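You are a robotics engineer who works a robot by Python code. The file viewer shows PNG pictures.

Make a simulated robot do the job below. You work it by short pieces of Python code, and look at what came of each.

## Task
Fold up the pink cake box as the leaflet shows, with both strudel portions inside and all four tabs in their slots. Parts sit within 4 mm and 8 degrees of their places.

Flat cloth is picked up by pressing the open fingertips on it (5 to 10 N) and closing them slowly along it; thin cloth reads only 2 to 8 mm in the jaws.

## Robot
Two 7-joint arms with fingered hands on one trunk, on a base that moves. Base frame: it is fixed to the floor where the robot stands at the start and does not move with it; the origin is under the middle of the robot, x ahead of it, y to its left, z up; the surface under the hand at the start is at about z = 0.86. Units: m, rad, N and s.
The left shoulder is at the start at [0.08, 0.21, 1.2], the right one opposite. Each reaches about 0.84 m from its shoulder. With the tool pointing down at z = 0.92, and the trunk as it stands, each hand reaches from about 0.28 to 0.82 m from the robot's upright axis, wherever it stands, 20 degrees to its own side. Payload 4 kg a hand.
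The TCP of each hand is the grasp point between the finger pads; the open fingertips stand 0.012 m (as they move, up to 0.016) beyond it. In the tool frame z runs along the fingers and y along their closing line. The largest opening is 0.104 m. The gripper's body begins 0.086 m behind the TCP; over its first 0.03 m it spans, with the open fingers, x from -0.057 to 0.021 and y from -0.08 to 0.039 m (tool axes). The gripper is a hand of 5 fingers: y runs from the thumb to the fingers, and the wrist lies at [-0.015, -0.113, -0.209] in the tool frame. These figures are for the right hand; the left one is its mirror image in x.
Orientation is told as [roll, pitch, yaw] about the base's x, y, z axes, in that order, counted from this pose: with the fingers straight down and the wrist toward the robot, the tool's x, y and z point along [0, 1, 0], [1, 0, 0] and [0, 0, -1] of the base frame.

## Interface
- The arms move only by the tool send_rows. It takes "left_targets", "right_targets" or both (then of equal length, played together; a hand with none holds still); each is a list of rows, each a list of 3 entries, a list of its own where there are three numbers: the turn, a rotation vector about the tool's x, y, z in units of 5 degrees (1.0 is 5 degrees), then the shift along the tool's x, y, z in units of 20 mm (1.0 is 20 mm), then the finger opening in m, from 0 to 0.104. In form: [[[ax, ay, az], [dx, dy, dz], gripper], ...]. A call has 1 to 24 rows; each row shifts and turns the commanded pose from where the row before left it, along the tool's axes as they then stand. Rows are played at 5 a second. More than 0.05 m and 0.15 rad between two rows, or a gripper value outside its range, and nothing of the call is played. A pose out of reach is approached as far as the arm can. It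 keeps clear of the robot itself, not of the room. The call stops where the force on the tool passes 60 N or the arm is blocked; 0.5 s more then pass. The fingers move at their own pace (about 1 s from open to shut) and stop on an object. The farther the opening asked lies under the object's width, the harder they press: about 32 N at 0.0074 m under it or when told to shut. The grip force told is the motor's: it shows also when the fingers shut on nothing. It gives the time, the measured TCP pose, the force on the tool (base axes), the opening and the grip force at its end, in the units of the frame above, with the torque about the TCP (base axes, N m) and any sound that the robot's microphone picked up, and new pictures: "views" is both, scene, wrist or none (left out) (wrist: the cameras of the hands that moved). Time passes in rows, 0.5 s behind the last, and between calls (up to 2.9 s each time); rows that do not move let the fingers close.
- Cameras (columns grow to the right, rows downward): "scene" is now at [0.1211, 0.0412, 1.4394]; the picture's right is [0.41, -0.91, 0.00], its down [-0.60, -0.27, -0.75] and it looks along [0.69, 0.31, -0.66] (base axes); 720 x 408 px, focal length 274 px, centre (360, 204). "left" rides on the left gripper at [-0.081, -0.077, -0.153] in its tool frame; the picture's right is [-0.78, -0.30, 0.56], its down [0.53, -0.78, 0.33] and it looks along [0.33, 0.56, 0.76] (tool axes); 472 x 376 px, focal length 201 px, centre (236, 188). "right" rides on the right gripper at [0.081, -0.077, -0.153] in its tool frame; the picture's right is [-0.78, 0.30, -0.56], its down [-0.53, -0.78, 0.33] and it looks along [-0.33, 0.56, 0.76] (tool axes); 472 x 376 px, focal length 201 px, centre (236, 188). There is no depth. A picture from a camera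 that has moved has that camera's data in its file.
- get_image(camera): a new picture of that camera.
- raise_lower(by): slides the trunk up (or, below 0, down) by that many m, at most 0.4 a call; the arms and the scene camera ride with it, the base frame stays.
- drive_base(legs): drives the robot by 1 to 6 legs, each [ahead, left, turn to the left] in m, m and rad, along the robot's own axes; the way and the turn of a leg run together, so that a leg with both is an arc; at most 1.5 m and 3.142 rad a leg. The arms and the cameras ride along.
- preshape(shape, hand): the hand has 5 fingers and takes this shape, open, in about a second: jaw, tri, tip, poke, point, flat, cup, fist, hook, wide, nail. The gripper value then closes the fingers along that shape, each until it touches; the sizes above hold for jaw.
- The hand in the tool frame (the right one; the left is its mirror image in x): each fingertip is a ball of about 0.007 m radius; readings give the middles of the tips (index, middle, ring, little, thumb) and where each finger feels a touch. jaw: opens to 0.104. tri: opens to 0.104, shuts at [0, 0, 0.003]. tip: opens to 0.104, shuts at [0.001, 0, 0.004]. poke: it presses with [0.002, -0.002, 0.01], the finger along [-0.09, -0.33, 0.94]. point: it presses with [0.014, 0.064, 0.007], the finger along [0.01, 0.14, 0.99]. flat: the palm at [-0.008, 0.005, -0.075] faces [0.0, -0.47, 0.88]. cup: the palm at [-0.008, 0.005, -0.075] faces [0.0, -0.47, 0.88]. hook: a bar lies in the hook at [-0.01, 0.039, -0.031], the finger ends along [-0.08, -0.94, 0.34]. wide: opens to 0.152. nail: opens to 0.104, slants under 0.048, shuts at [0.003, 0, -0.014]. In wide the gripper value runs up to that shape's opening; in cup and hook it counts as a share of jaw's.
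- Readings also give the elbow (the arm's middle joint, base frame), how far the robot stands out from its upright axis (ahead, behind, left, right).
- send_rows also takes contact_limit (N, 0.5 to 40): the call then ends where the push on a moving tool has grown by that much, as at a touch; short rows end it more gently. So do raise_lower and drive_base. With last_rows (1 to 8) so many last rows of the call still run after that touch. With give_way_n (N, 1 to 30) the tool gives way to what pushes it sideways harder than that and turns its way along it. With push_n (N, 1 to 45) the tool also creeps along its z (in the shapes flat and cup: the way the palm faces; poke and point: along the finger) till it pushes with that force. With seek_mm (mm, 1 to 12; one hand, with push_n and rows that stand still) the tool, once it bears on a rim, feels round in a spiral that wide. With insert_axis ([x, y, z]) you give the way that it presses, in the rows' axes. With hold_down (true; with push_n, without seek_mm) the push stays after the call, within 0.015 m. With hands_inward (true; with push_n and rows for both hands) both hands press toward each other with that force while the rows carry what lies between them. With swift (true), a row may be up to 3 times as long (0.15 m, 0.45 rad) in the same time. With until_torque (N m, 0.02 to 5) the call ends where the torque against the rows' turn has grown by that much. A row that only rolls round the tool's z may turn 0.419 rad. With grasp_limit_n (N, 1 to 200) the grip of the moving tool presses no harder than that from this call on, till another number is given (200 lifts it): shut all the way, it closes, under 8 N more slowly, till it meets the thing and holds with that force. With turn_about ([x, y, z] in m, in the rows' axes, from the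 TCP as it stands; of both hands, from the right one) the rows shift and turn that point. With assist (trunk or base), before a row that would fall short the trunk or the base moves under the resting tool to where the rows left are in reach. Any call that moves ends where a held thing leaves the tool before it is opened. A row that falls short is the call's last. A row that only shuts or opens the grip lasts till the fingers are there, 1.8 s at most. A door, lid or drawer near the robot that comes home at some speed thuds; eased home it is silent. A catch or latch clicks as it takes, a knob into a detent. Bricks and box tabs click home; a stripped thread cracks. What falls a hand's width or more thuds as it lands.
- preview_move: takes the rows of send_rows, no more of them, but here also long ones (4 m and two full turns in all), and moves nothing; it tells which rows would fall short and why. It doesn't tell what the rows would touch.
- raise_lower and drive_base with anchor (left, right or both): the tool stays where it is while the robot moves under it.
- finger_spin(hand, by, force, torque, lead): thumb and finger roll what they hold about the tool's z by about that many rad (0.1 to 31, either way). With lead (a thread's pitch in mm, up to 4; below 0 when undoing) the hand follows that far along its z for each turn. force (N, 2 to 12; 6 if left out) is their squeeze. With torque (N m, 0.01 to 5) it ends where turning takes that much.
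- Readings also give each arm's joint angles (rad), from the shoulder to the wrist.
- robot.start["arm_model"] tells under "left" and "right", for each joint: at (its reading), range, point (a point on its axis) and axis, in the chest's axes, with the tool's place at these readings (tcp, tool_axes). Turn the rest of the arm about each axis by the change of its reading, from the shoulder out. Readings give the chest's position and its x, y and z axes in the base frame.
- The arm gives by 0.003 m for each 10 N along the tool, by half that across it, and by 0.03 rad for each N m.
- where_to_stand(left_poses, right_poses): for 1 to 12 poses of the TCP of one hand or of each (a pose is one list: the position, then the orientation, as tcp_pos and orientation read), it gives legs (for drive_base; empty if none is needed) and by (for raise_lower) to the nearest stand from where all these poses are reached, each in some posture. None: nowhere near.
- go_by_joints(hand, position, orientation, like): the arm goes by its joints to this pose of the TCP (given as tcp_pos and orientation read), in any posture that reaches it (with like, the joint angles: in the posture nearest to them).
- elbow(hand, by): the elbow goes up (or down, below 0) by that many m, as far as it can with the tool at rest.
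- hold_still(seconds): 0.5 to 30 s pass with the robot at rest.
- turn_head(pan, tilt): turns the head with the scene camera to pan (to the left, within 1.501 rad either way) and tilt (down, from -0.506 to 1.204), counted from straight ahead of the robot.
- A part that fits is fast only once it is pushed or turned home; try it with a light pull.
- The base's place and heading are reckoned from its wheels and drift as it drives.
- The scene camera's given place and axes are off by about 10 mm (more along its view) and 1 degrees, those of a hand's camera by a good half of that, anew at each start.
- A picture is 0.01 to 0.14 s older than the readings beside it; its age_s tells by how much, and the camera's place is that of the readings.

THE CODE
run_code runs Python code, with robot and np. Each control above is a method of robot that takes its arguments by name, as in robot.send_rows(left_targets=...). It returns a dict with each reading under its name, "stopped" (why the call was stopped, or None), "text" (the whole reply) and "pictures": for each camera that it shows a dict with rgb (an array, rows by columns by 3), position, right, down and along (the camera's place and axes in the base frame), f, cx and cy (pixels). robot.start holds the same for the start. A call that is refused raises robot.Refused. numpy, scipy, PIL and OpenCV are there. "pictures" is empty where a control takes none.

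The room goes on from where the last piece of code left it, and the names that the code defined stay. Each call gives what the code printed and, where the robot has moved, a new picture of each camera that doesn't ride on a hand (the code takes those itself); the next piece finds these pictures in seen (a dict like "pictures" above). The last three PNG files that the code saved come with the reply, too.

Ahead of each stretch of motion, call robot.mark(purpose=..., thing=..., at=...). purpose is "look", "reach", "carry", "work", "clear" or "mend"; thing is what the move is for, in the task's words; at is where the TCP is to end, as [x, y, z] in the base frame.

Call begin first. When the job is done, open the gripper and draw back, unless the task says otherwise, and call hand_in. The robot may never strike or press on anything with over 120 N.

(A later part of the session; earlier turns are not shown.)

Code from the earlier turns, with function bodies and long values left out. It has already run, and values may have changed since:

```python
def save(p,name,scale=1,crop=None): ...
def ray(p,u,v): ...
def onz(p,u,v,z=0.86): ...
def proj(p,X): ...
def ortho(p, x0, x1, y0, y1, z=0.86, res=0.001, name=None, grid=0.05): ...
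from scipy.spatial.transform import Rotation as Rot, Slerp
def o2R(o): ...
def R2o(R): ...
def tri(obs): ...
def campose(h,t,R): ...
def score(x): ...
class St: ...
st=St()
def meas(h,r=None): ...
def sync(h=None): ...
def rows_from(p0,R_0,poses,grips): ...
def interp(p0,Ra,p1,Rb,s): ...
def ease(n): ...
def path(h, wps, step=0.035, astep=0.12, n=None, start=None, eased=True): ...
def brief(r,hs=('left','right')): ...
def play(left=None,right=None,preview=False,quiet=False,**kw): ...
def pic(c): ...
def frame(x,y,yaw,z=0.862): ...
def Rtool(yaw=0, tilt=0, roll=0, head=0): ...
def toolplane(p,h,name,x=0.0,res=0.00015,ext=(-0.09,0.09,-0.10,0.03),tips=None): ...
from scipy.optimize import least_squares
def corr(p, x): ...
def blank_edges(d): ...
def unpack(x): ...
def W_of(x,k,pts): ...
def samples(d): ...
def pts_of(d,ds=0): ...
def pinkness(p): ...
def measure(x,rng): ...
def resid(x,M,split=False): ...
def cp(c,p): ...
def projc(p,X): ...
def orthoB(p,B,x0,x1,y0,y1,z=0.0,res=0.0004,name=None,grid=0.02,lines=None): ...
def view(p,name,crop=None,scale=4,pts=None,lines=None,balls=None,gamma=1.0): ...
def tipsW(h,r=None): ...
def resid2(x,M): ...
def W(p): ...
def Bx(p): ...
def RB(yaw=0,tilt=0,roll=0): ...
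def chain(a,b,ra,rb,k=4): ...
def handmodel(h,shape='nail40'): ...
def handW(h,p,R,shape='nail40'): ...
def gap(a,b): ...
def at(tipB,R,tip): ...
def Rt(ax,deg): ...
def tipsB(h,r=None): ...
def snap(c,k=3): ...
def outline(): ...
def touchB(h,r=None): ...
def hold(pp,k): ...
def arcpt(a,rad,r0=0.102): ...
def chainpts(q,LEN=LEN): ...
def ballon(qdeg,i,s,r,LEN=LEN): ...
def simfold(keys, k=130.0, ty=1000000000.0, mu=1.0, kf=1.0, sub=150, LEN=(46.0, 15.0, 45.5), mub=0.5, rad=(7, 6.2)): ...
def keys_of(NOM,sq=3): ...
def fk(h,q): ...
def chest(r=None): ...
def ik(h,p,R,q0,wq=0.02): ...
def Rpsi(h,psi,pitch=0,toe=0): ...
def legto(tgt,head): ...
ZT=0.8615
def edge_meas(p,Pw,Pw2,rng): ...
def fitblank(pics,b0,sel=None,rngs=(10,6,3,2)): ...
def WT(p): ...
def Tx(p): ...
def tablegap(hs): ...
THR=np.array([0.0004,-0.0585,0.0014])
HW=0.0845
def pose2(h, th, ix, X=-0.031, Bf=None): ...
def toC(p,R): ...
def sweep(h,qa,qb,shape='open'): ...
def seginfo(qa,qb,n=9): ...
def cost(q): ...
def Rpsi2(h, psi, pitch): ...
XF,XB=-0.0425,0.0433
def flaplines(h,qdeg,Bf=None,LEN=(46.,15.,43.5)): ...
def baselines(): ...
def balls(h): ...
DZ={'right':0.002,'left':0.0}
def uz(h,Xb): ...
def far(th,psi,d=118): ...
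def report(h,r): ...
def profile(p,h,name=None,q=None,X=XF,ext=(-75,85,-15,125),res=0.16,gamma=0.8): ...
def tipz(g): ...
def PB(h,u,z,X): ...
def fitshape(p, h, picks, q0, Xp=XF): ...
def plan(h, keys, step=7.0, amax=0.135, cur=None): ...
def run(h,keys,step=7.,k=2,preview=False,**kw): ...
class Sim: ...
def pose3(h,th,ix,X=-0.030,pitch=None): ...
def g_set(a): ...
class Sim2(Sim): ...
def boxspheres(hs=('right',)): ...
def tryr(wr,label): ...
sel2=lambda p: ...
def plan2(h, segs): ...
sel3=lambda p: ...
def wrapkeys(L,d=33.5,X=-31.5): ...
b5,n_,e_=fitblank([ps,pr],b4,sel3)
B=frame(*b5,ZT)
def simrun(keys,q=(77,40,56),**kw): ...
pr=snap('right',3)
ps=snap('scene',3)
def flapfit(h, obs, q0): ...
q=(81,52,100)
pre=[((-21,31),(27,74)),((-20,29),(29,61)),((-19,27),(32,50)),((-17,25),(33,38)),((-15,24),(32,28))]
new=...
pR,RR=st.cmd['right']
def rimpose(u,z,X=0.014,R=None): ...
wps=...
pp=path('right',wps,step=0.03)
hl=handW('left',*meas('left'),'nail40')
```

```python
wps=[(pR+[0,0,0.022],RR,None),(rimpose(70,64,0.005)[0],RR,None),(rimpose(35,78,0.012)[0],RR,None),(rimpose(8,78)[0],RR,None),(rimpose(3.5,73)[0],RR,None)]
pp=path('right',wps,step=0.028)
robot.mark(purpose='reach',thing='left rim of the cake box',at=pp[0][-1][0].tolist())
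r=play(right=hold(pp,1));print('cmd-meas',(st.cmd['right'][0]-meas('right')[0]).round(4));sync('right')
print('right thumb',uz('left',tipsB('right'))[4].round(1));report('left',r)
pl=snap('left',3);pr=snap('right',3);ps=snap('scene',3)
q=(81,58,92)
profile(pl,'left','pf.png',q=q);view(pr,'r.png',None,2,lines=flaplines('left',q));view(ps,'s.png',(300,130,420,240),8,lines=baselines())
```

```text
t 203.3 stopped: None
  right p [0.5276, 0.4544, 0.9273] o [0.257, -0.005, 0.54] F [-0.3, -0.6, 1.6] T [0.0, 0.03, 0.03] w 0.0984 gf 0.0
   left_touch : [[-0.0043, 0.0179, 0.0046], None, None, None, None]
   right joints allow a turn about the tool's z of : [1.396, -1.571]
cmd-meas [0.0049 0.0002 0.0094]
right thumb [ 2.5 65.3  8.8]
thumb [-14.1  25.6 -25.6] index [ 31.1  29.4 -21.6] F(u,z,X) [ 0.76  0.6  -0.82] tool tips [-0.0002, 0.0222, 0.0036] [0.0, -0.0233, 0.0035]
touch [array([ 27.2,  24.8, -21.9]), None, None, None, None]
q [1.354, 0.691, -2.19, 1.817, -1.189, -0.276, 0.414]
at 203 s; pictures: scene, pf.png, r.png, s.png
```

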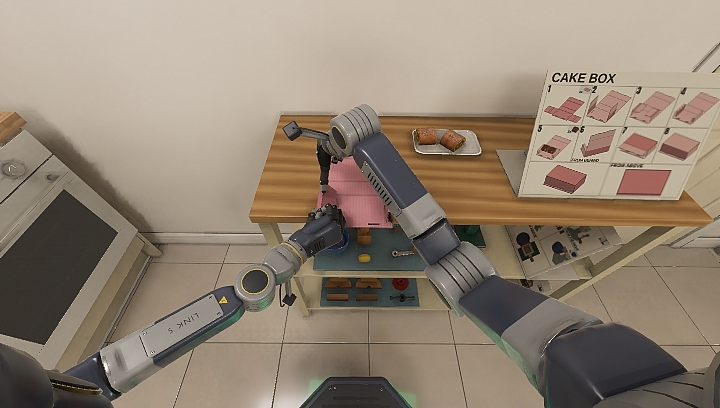

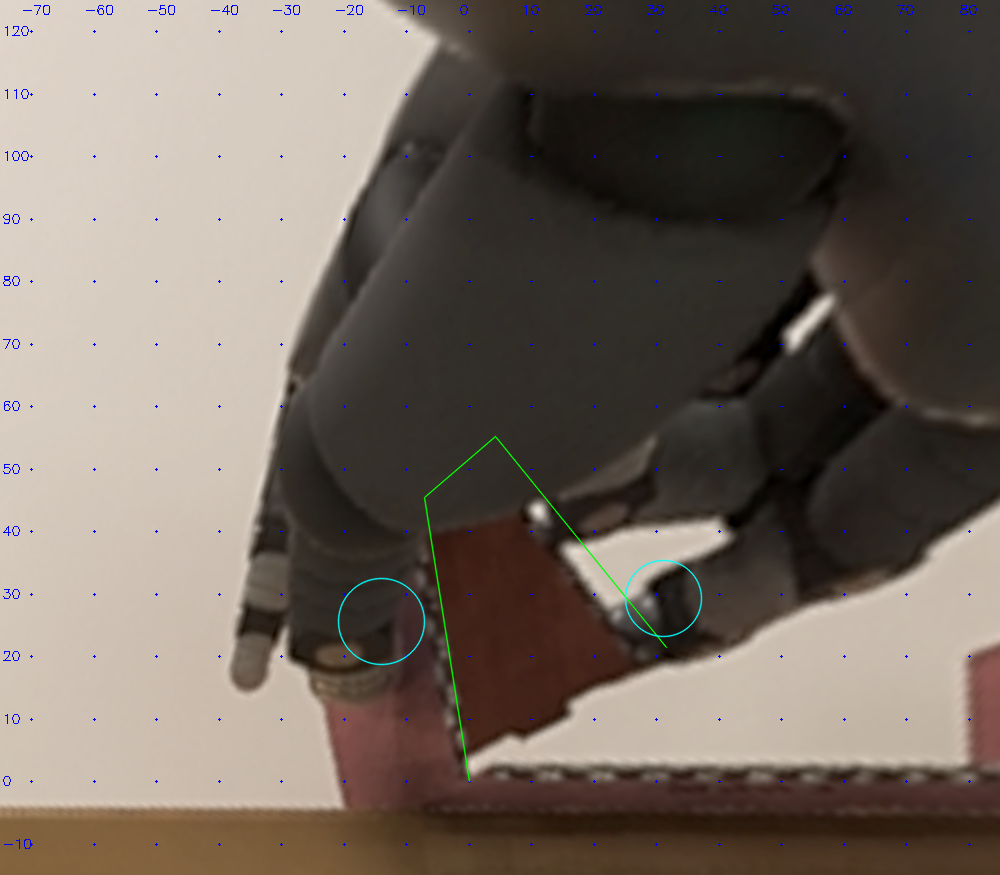

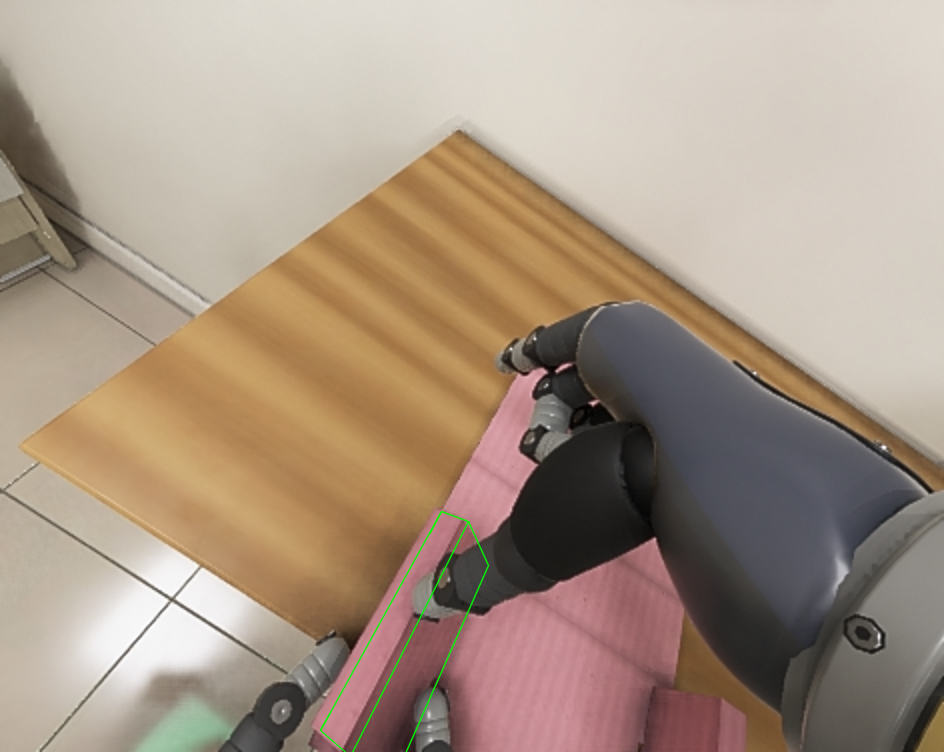

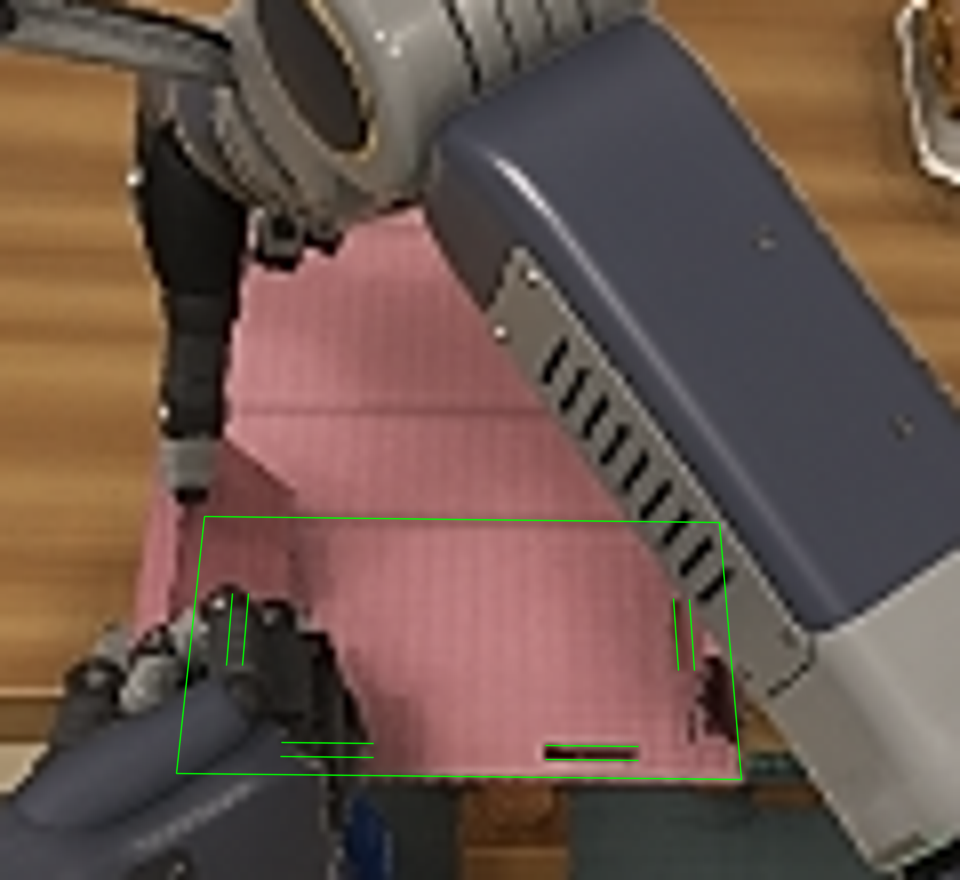

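```python
RR=st.cmd['right'][1]
off=st.cmd['right'][0]-rimpose(2.5,65.3,0.0088)[0];print(off.round(4))
L=[(1.2,63),(2.5,60.5),(5,58),(7.5,55.5),(9.5,53),(11,51)]
pp=([(rimpose(u,z,0.009)[0]+off,RR) for u,z in L],[0.104]*len(L))
robot.mark(purpose='work',thing='left rim of the cake box',at=pp[0][-1][0].tolist())
r=play(right=hold(pp,2))
print('right thumb',uz('left',tipsB('right'))[4].round(1));report('left',r)
pl=snap('left',3);pr=snap('right',3);ps=snap('scene',3)
q=(87,88,66)
profile(pl,'left','pf.png',q=q);view(pr,'r.png',(100,200,340,376),5,lines=flaplines('left',q));view(ps,'s.png',(300,130,420,240),8,lines=baselines())
```

```text
[ 0.0004  0.0007 -0.0012]
t 205.3 stopped: None
  right p [0.5311, 0.4452, 0.9136] o [0.259, -0.005, 0.54] F [-0.6, 0.0, 1.1] T [0.0, 0.05, 0.02] w 0.0953 gf 0.1
   left_mean force : [0.28, 0.02, -0.31]
   left_touch : [None, None, None, None, [0.0015, -0.017, 0.0029]]
   right_mean force : [-0.24, -0.51, 1.13]
   right_touch : [None, None, None, None, [0.0037, -0.0581, 0.0075]]
   right joints allow a turn about the tool's z of : [1.396, -1.571]
right thumb [11.9 51.9  8.5]
thumb [-14.1  25.5 -25.5] index [ 31.1  29.3 -21.5] F(u,z,X) [ 0.08 -0.31  0.27] tool tips [-0.0002, 0.0222, 0.0036] [0.0, -0.0233, 0.0035]
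touch [None, None, None, None, array([ -7.9,  27.7, -25.2])]
q [1.354, 0.691, -2.19, 1.815, -1.19, -0.274, 0.414]
at 206 s; pictures: scene, pf.png, r.png, s.png
```

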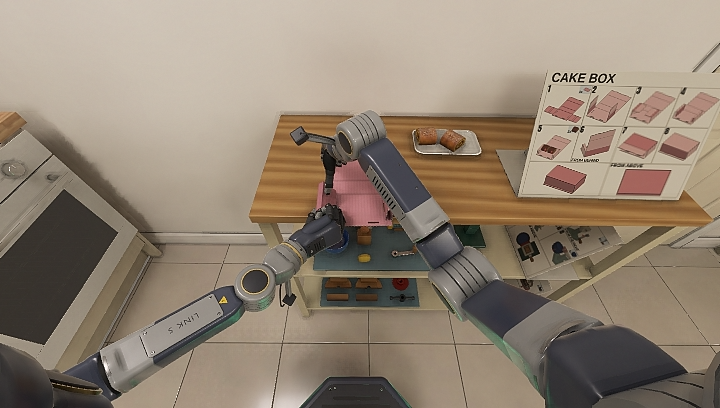

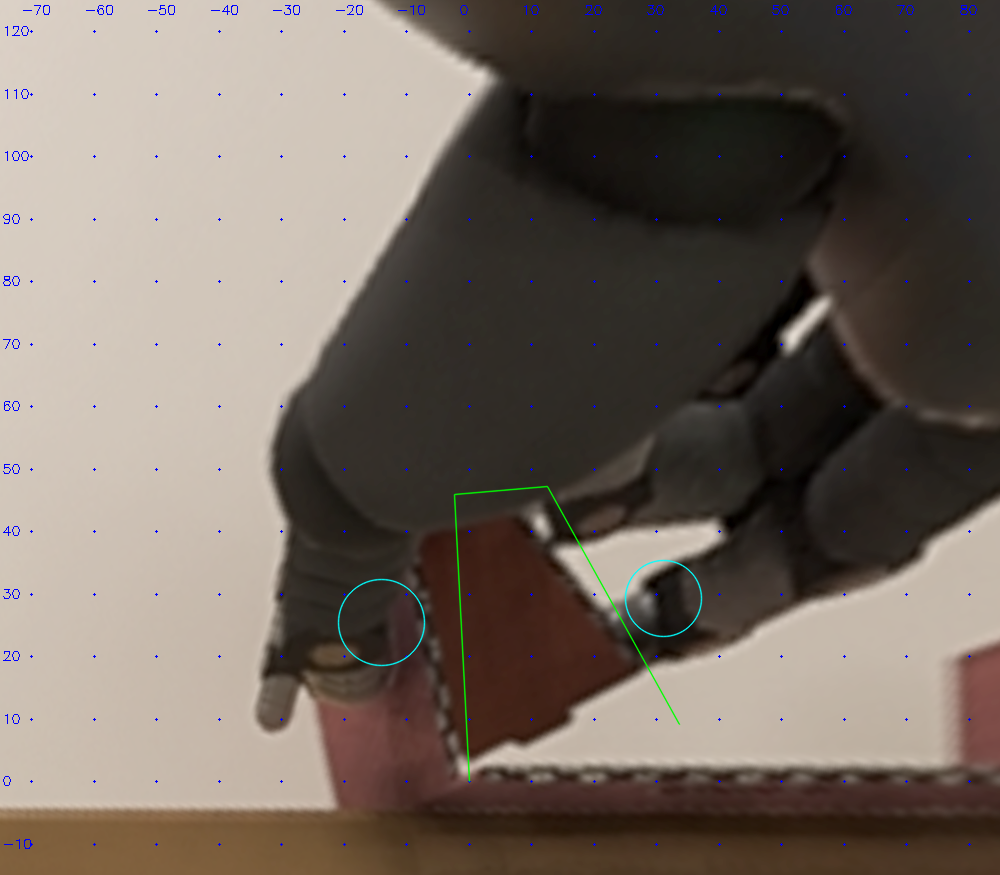

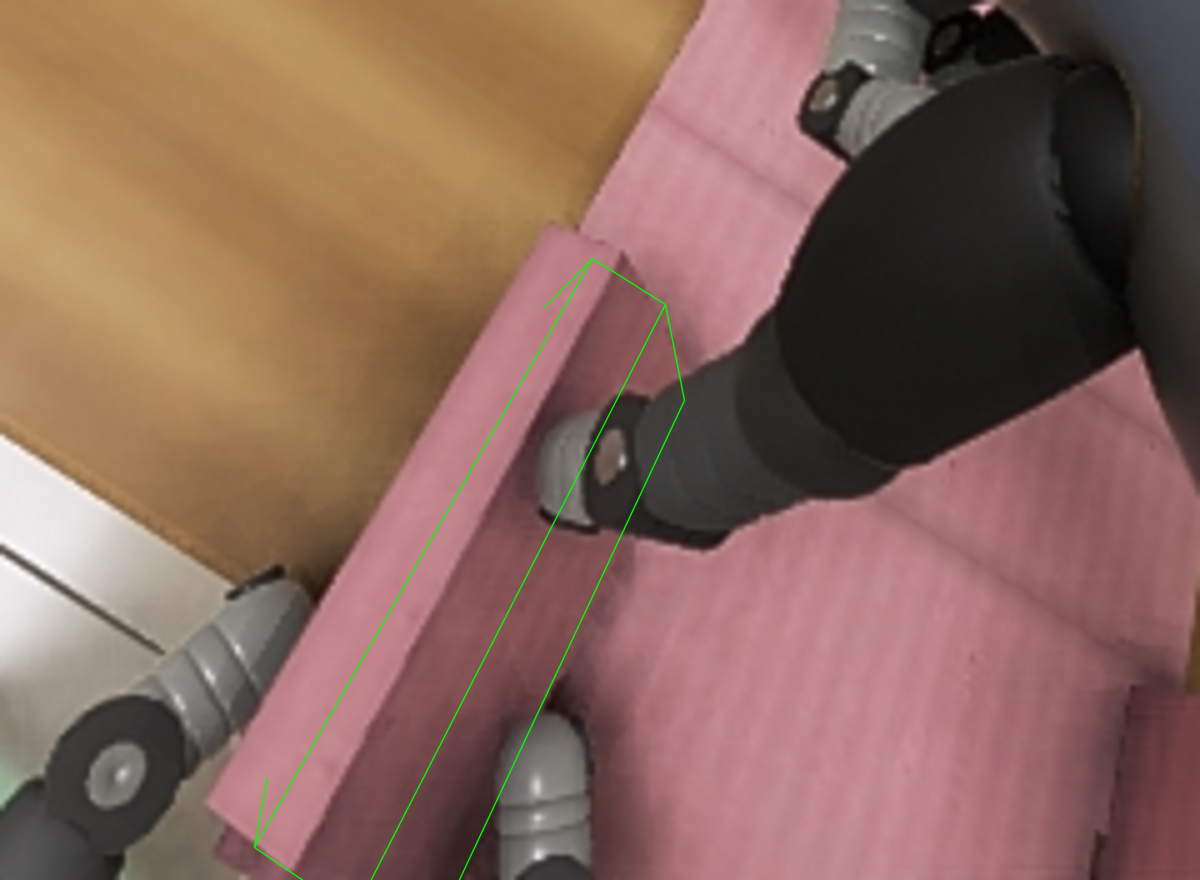

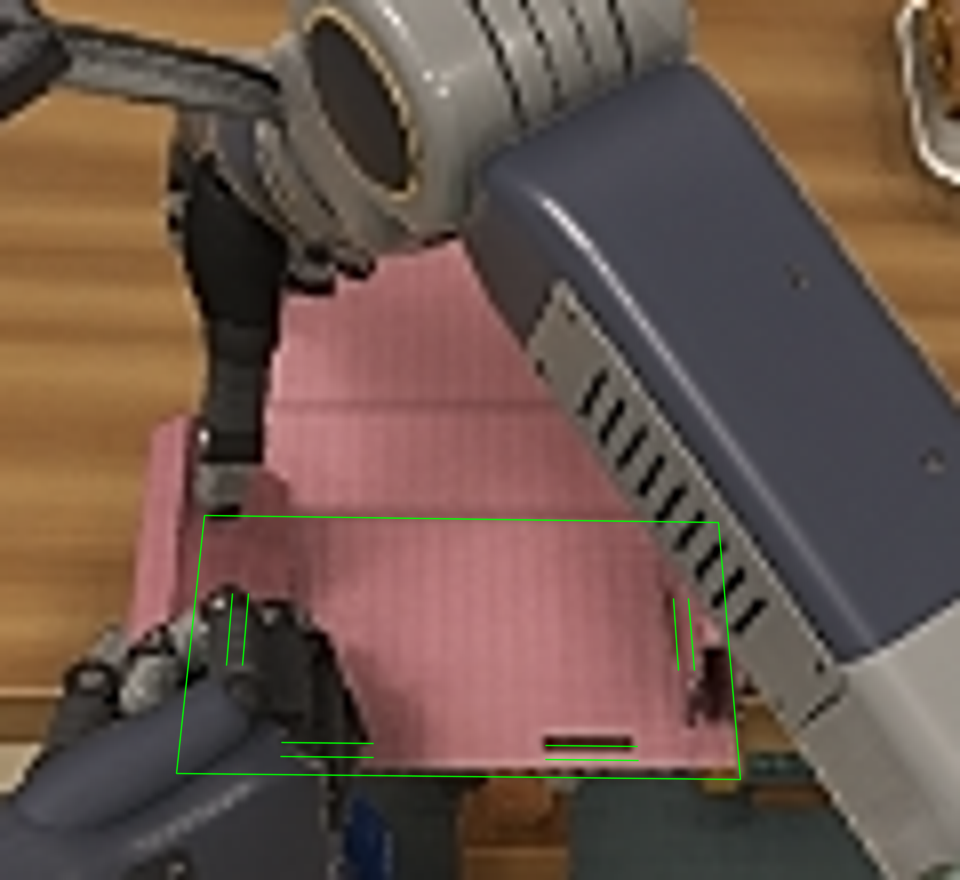

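```python
L=[(11,48.5),(11,46),(11.3,44)]
pp=([(rimpose(u,z,0.009)[0]+off,RR) for u,z in L],[0.104]*len(L))
robot.mark(purpose='work',thing='left inner wall of the cake box',at=pp[0][-1][0].tolist())
r=play(right=hold(pp,2))
print('right thumb',uz('left',tipsB('right'))[4].round(1));report('left',r)
pl=snap('left',3);pr=snap('right',3);ps=snap('scene',3)
q=(77,90,85)
profile(pl,'left','pf.png',q=q);view(pr,'r.png',(100,200,340,376),5,lines=flaplines('left',q));view(ps,'s.png',(300,130,420,240),8,lines=baselines())
```

```text
t 207.8 stopped: None
  right p [0.5334, 0.4451, 0.9075] o [0.26, -0.004, 0.542] F [-0.8, -0.1, 1.0] T [-0.04, 0.14, 0.05] w 0.0941 gf 0.0
   left_mean force : [-0.92, 0.82, -0.07]
   left_touch : [None, None, None, None, [0.0005, -0.0166, 0.0024]]
   right_mean force : [0.61, -0.82, 1.67]
   right_touch : [None, None, None, None, [0.0051, -0.0575, 0.0072]]
   right joints allow a turn about the tool's z of : [1.396, -1.571]
right thumb [12.3 44.2 13.9]
thumb [-14.1  25.4 -25.8] index [ 31.1  29.2 -21.8] F(u,z,X) [-1.09 -0.07 -0.57] tool tips [-0.0002, 0.0222, 0.0036] [0.0, -0.0233, 0.0035]
touch [None, None, None, None, array([ -7.4,  26.7, -26.2])]
q [1.354, 0.691, -2.19, 1.815, -1.19, -0.276, 0.414]
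at 209 s; pictures: scene, pf.png, r.png, s.png
```

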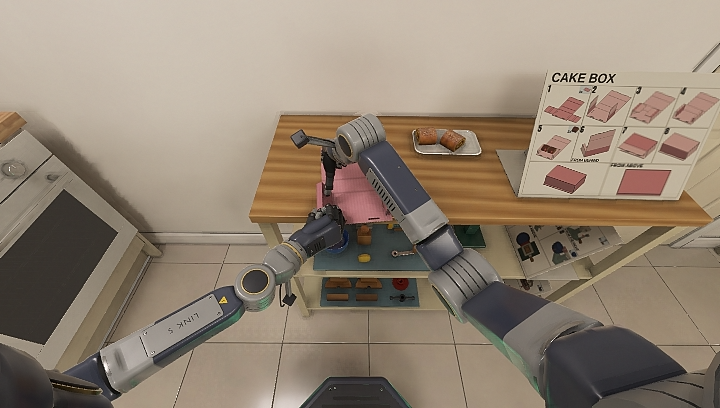

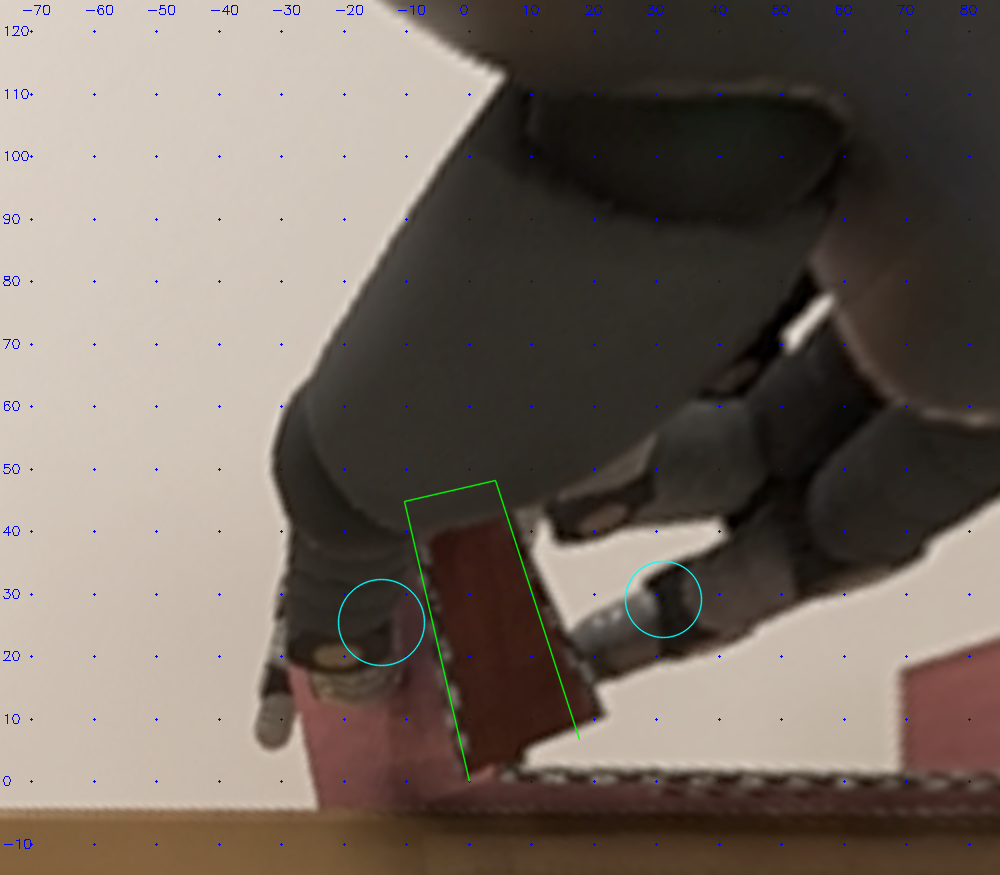

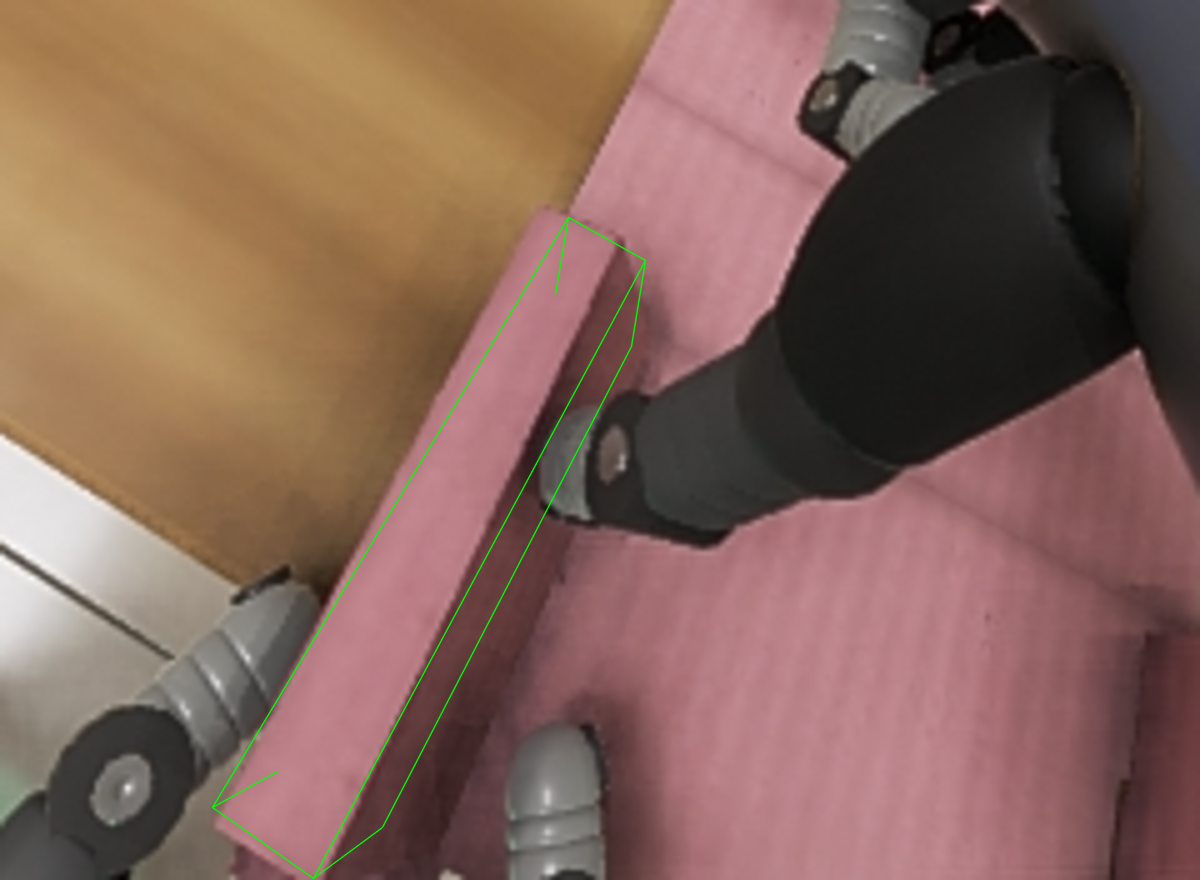

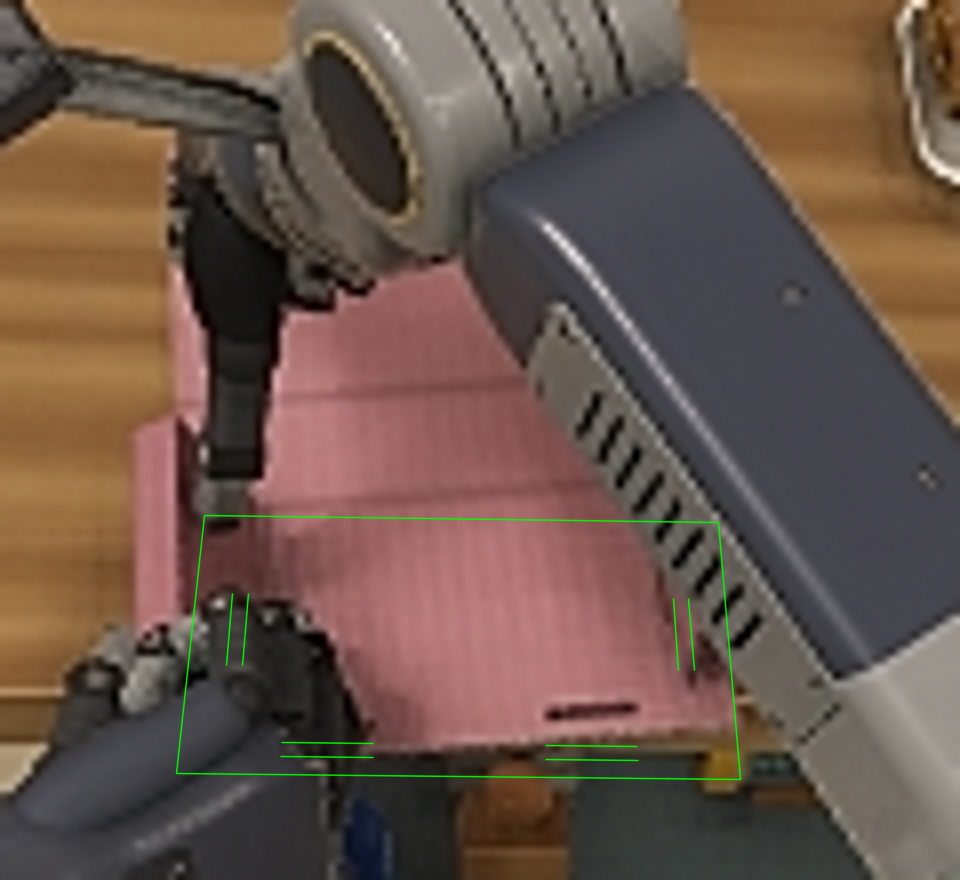

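```python
def setB(bn,h='left'):
    global B
    sg=1 if h=='left' else -1
    k=st.key;pts=[W([k[4]/1000,sg*(HW-k[0]/1000),0]),W([k[4]/1000,sg*(HW-k[2]/1000),0])]
    B=frame(*bn,ZT);q_=[Bx(t) for t in pts]
    st.key=np.array([(HW-sg*q_[0][1])*1000,k[1],(HW-sg*q_[1][1])*1000,k[3],(q_[0][0]+q_[1][0])*500])
# first guess: turn about the left thumb
def turned(b,ang,piv):
    o,R=frame(*b,ZT);pw=o+R@np.r_[piv,0];o2=pw+Rot.from_euler('z',ang).as_matrix()@(o-pw);return np.array([o2[0],o2[1],b[2]+ang])
g0=turned(b5,0.085,[-0.026,0.088])
b6,n_,e_=fitblank([ps,pr],g0,sel3);print(g0,b6,n_,e_)
setB(b6);print(st.key)
print('right thumb',uz('left',tipsB('right'))[4].round(1));report('left',r)
q=(78,82,87)
profile(pl,'left','pf.png',q=q);view(pr,'r.png',(100,200,340,376),5,lines=flaplines('left',q)+baselines());view(ps,'s.png',(300,130,420,240),8,lines=baselines()+flaplines('left',q))
```

```text
[0.5035 0.3494 0.4463] [0.5048 0.3505 0.4383] 40 0.93
[-14.4529  24.      32.4078  28.     -30.2269]
right thumb [15.9 44.2 10.2]
thumb [-13.4  25.4 -27.3] index [ 31.9  29.2 -26.8] F(u,z,X) [-1.13 -0.07 -0.49] tool tips [-0.0002, 0.0222, 0.0036] [0.0, -0.0233, 0.0035]
touch [None, None, None, None, array([ -6.8,  26.7, -28.2])]
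q [1.354, 0.691, -2.19, 1.815, -1.19, -0.276, 0.414]
at 209 s; pictures: pf.png, r.png, s.png
```

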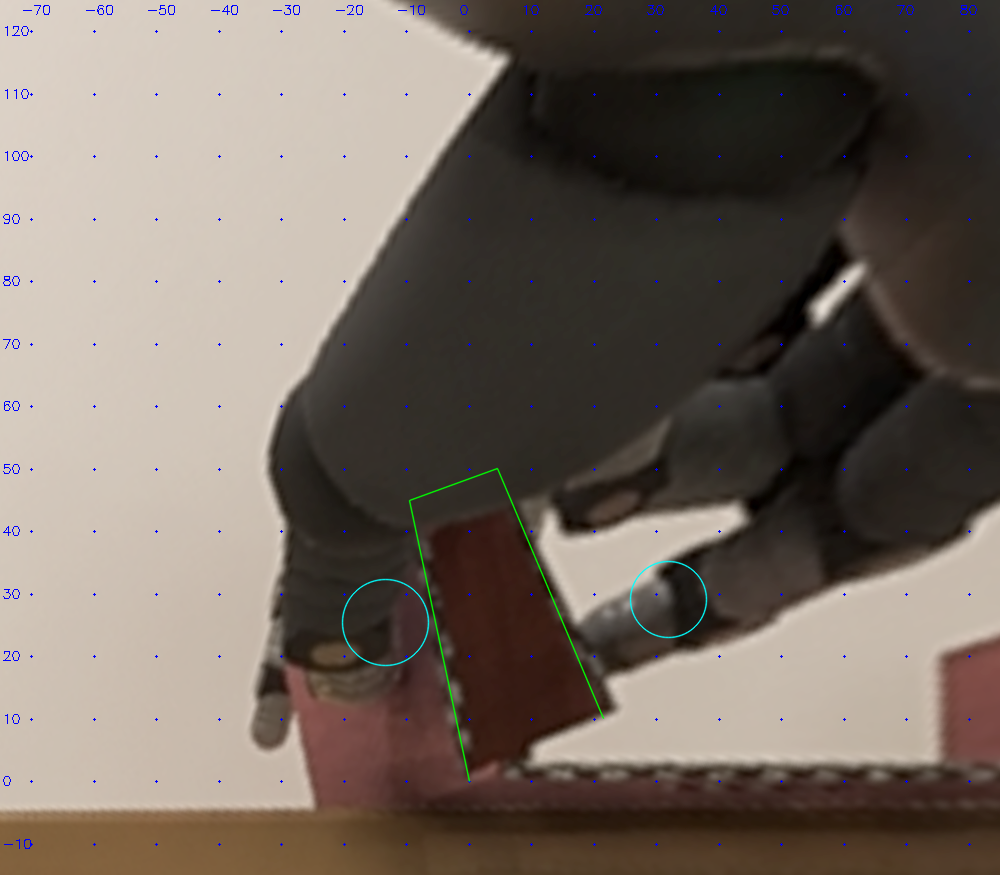

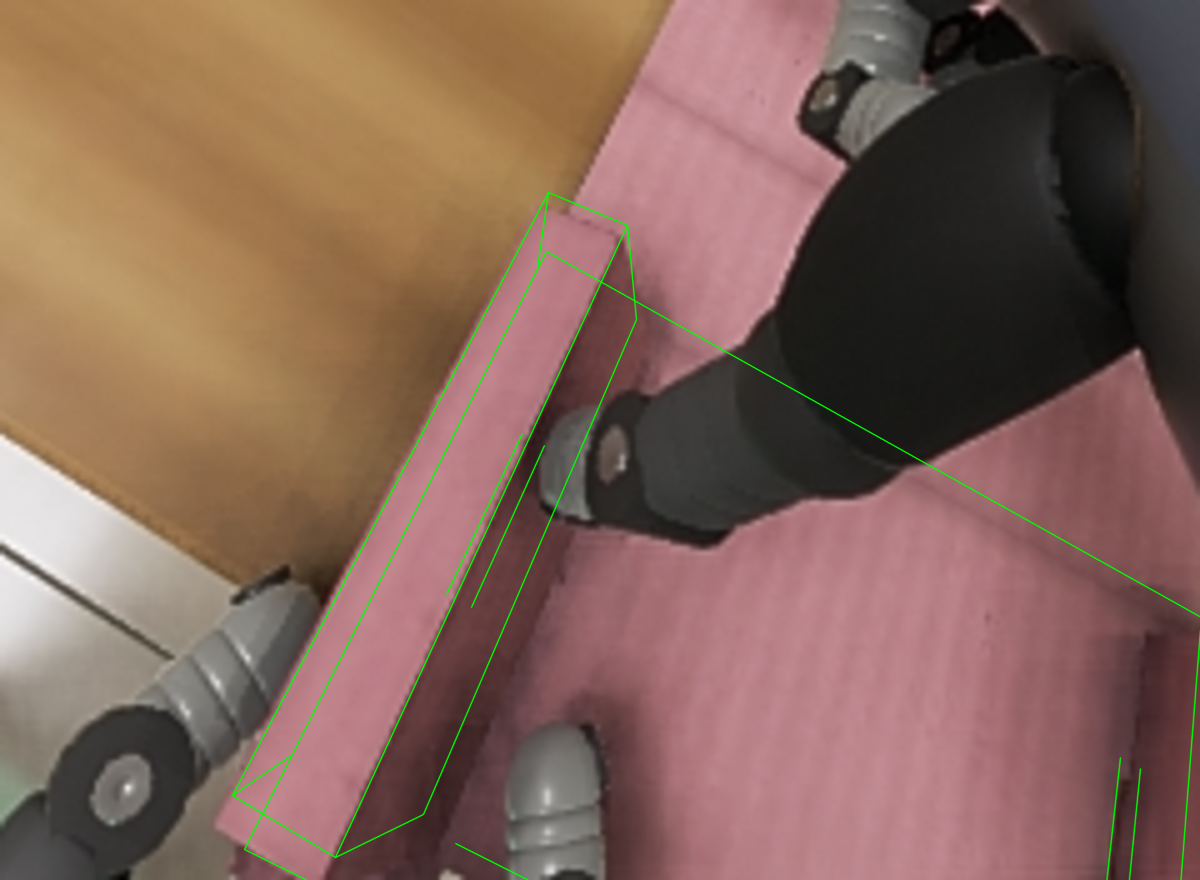

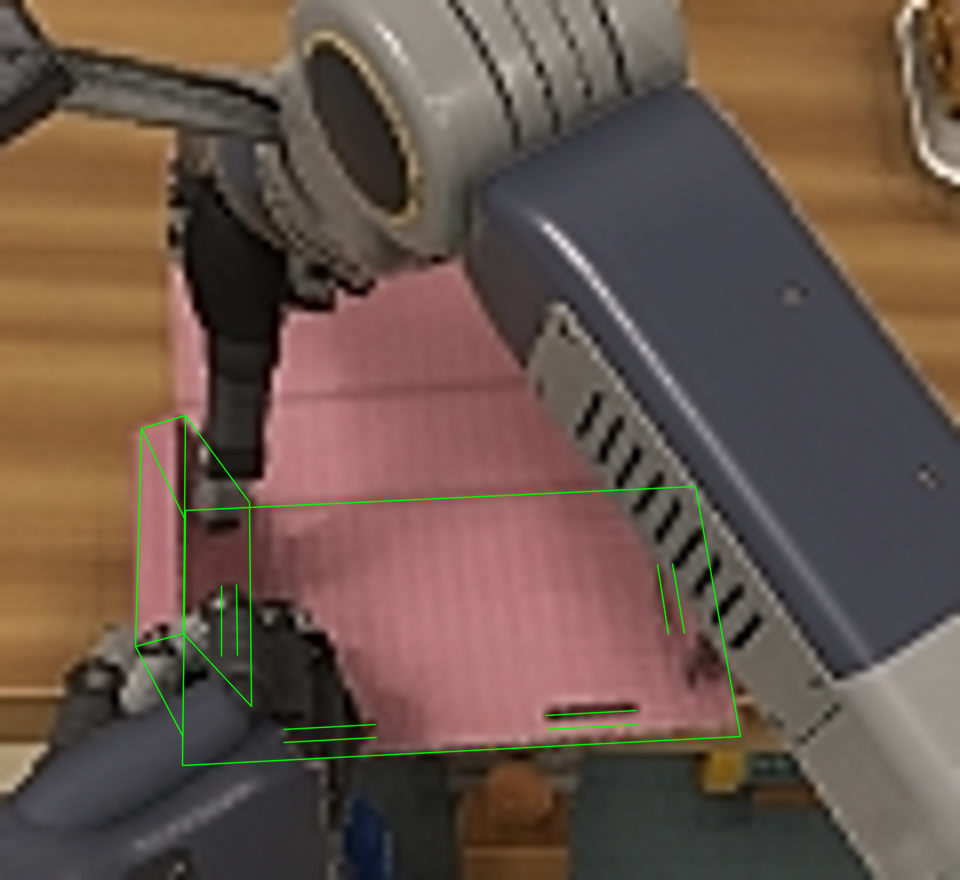

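```python
sync('right');RR=st.cmd['right'][1]
t=uz('left',tipsB('right'))[4];off=st.cmd['right'][0]-rimpose(t[0],t[1],t[2]/1000)[0]
kl=[((-14,25),(27,26),-29),((-13.5,25),(23.5,25),-28)]
pL,cur=plan2('left',[(kl,5)]);print(len(pL[0]),np.round(pL[1],4))
L=[(15.9,44.2),(15.9,45),(15.5,52),(12,60),(6,65),(-1,64.5),(-3.5,61.5),(-3,59),(-1.5,56.5),(-0.5,54.5),(0,52.5)]
pRr=([(rimpose(u,z,0.008)[0]+off,RR) for u,z in L],[0.104]*len(L))
robot.mark(purpose='work',thing='left rim of the cake box',at=pRr[0][-1][0].tolist())
r=play(left=pL,right=hold(pRr,2));st.key=cur
def look(q,crop=(100,200,340,376)):
    global pl,pr,ps
    print('right thumb',uz('left',tipsB('right'))[4].round(1));report('left',st.r)
    pl=snap('left',3);pr=snap('right',3);ps=snap('scene',3)
    profile(pl,'left','pf.png',q=q);view(pr,'r.png',crop,5,lines=flaplines('left',q));view(ps,'s.png',(300,130,420,240),8,lines=baselines())
look((78,98,75))
```

```text
2 [0.0267 0.0216]
t 212.4 stopped: None
  left p [0.4444, 0.4081, 0.8872] o [1.359, 0.001, -1.042] F [0.9, 1.2, 0.8] T [0.0, 0.0, 0.02] w 0.0156 gf 0.9
  right p [0.5234, 0.4601, 0.9182] o [0.258, 0.001, 0.54] F [-1.7, 0.3, 4.6] T [-0.12, 0.23, -0.06] w 0.095 gf 0.1
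   left_mean force : [0.25, -0.07, -0.01]
   left_touch : [[-0.0022, 0.0079, 0.0043], None, None, None, [0.001, -0.0076, 0.0033]]
   right_mean force : [-0.33, 0.22, 3.32]
   right_touch : [None, None, None, None, [-0.005, -0.0641, 0.0067]]
   left joints allow a turn about the tool's z of : [3.316, -0.175]
   right joints allow a turn about the tool's z of : [1.396, -1.571]
right thumb [-2.3 57.5  5.4]
thumb [ -8.5  26.1 -28.2] index [ 20.7  25.  -25.2] F(u,z,X) [ 0.17 -0.01  0.2 ] tool tips [-0.0009, 0.0144, 0.004] [0.0001, -0.015, 0.0034]
touch [array([ 14.2,  23.6, -25.7]), None, None, None, array([ -1.2,  27. , -27.4])]
q [1.218, 0.744, -2.194, 1.845, -0.96, -0.506, 0.201]
at 213 s; pictures: scene, pf.png, r.png, s.png
```

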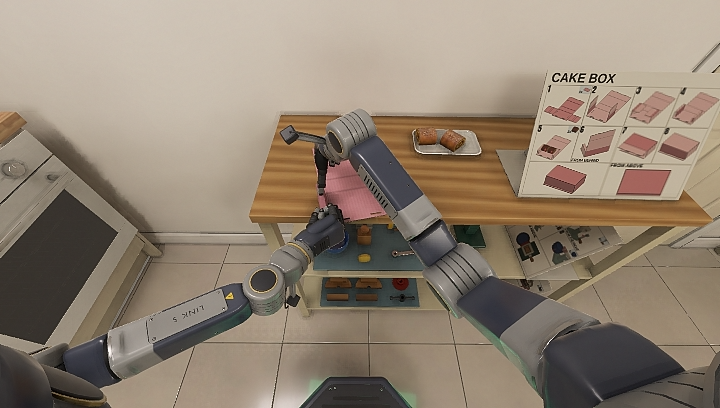

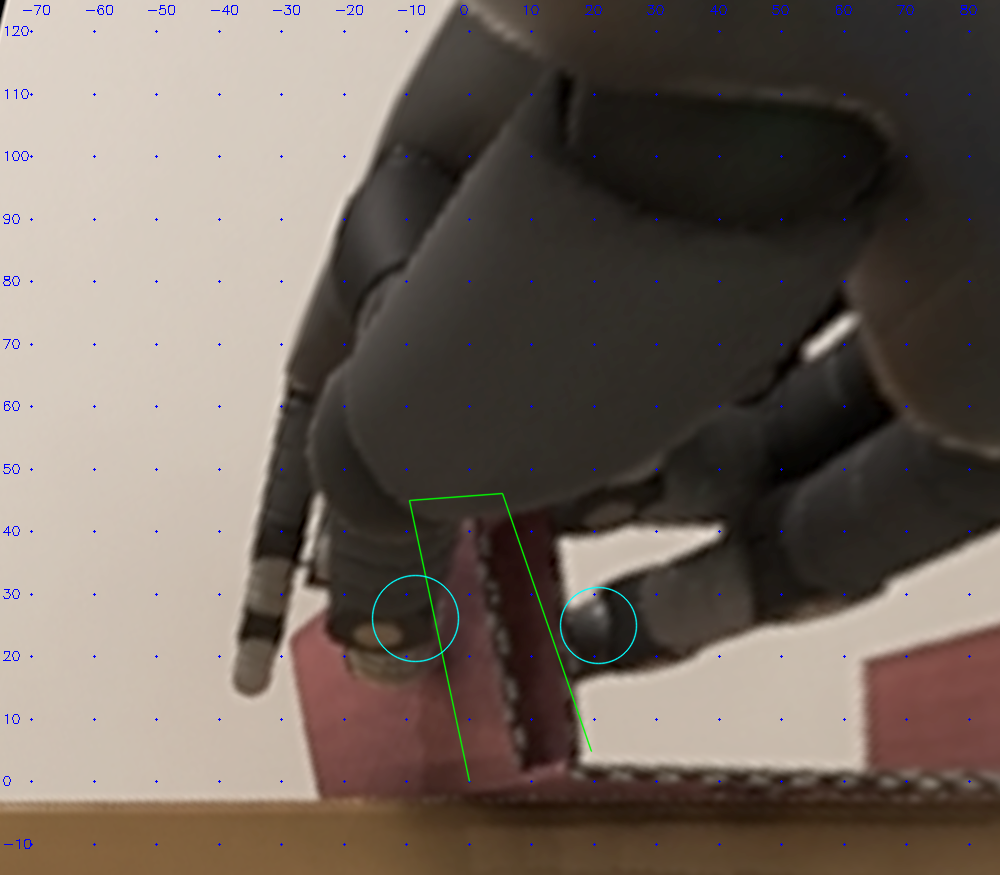

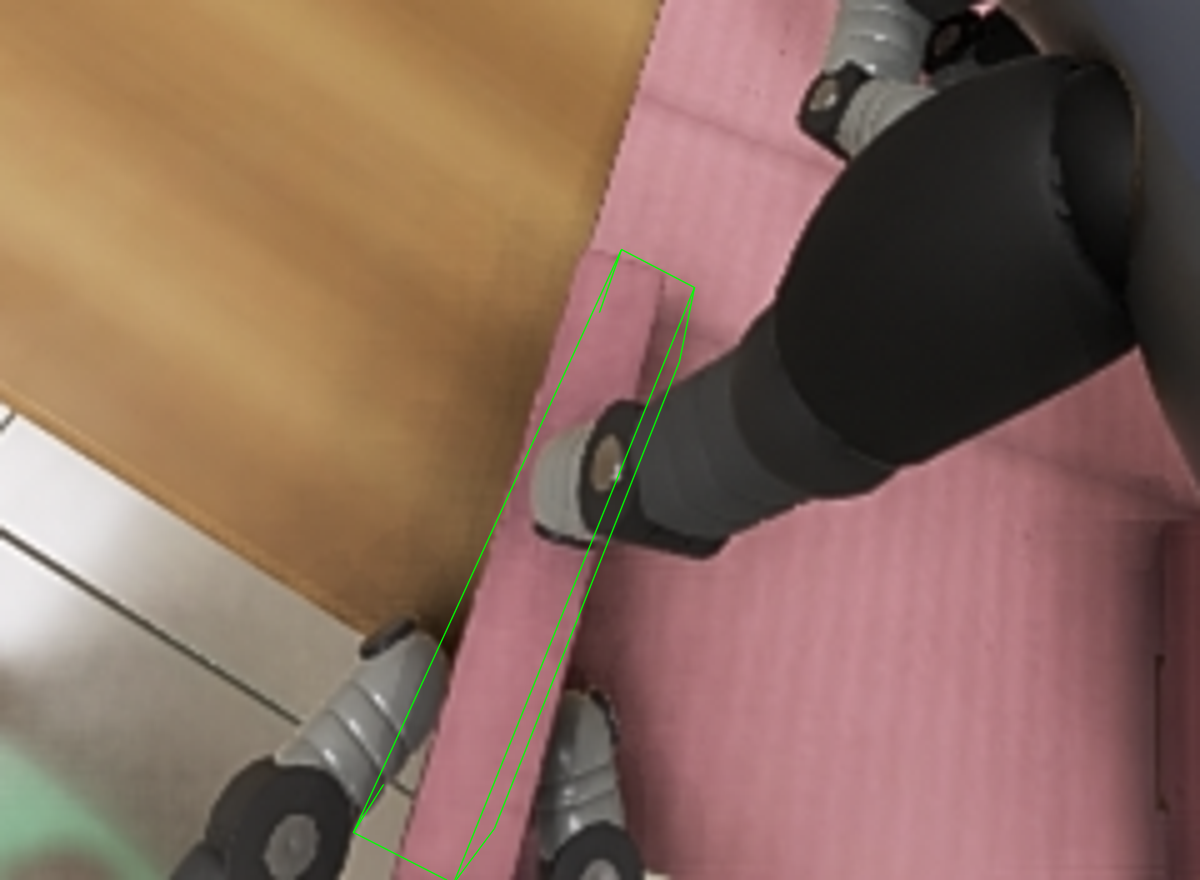

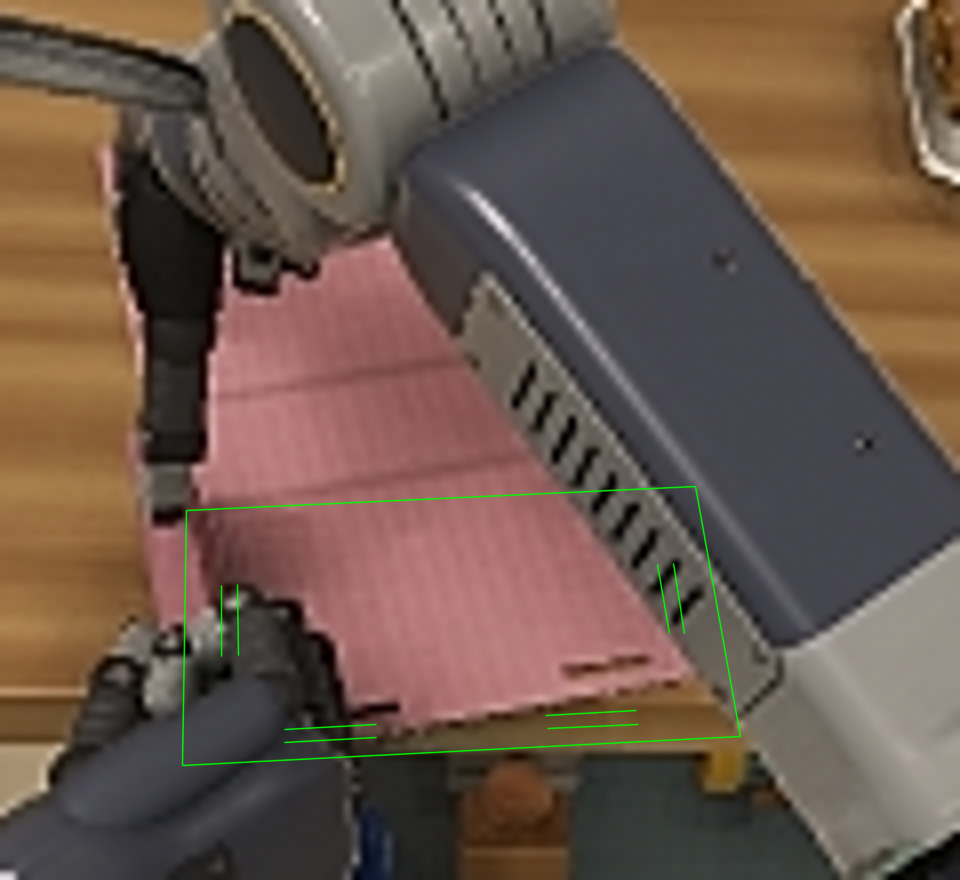

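```python
g0=turned(b6,0.12,[-0.026,0.078])
b7,n_,e_=fitblank([ps,pr],g0,lambda p:(p[:,0]>0.05)|((p[:,0]<-0.05)&(p[:,1]>-0.06)&(p[:,1]<0.02)));print(g0,b7,n_,e_)
setB(b7);print(st.key)
print(st.r['right_fingertips'],st.cmd['right'][0]-meas('right')[0])
print('right thumb',uz('left',tipsB('right'))[4].round(1),[None if q is None else uz('left',q).round(1) for q in touchB('right',st.r)]);report('left',st.r)
q=(80,85,100)
pl=snap('left',6)
profile(pl,'left','pf.png',ext=(-25,45,-12,55),res=0.07,gamma=0.55);view(pr,'r.png',(100,200,340,376),5,lines=flaplines('left',q)+baselines());view(ps,'s.png',(300,130,420,240),8,lines=baselines()+flaplines('left',q))
```

```text
[0.5115 0.3577 0.5583] [0.5154 0.3557 0.5987] 34 0.13
[-18.4166  25.      18.1084  25.     -26.686 ]
[[0.0006, 0.0585, 0.0018], [-0.0088, -0.0041, -0.047], [-0.0248, -0.0069, -0.0564], [-0.0355, -0.0081, -0.0615], [0.0012, -0.0582, 0.0006]] [ 0.0012 -0.0016 -0.0024]
right thumb [-2.  57.5  7.4] [None, None, None, None, array([ 2.1, 50. ,  1.3])]
thumb [-13.6  26.1 -24.7] index [ 15.8  25.  -26.4] F(u,z,X) [ 0.2  -0.01  0.17] tool tips [-0.0009, 0.0144, 0.004] [0.0001, -0.015, 0.0034]
touch [array([  9.3,  23.6, -25.9]), None, None, None, array([ -6.2,  27. , -25.2])]
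q [1.218, 0.744, -2.194, 1.845, -0.96, -0.506, 0.201]
at 216 s; pictures: pf.png, r.png, s.png
```

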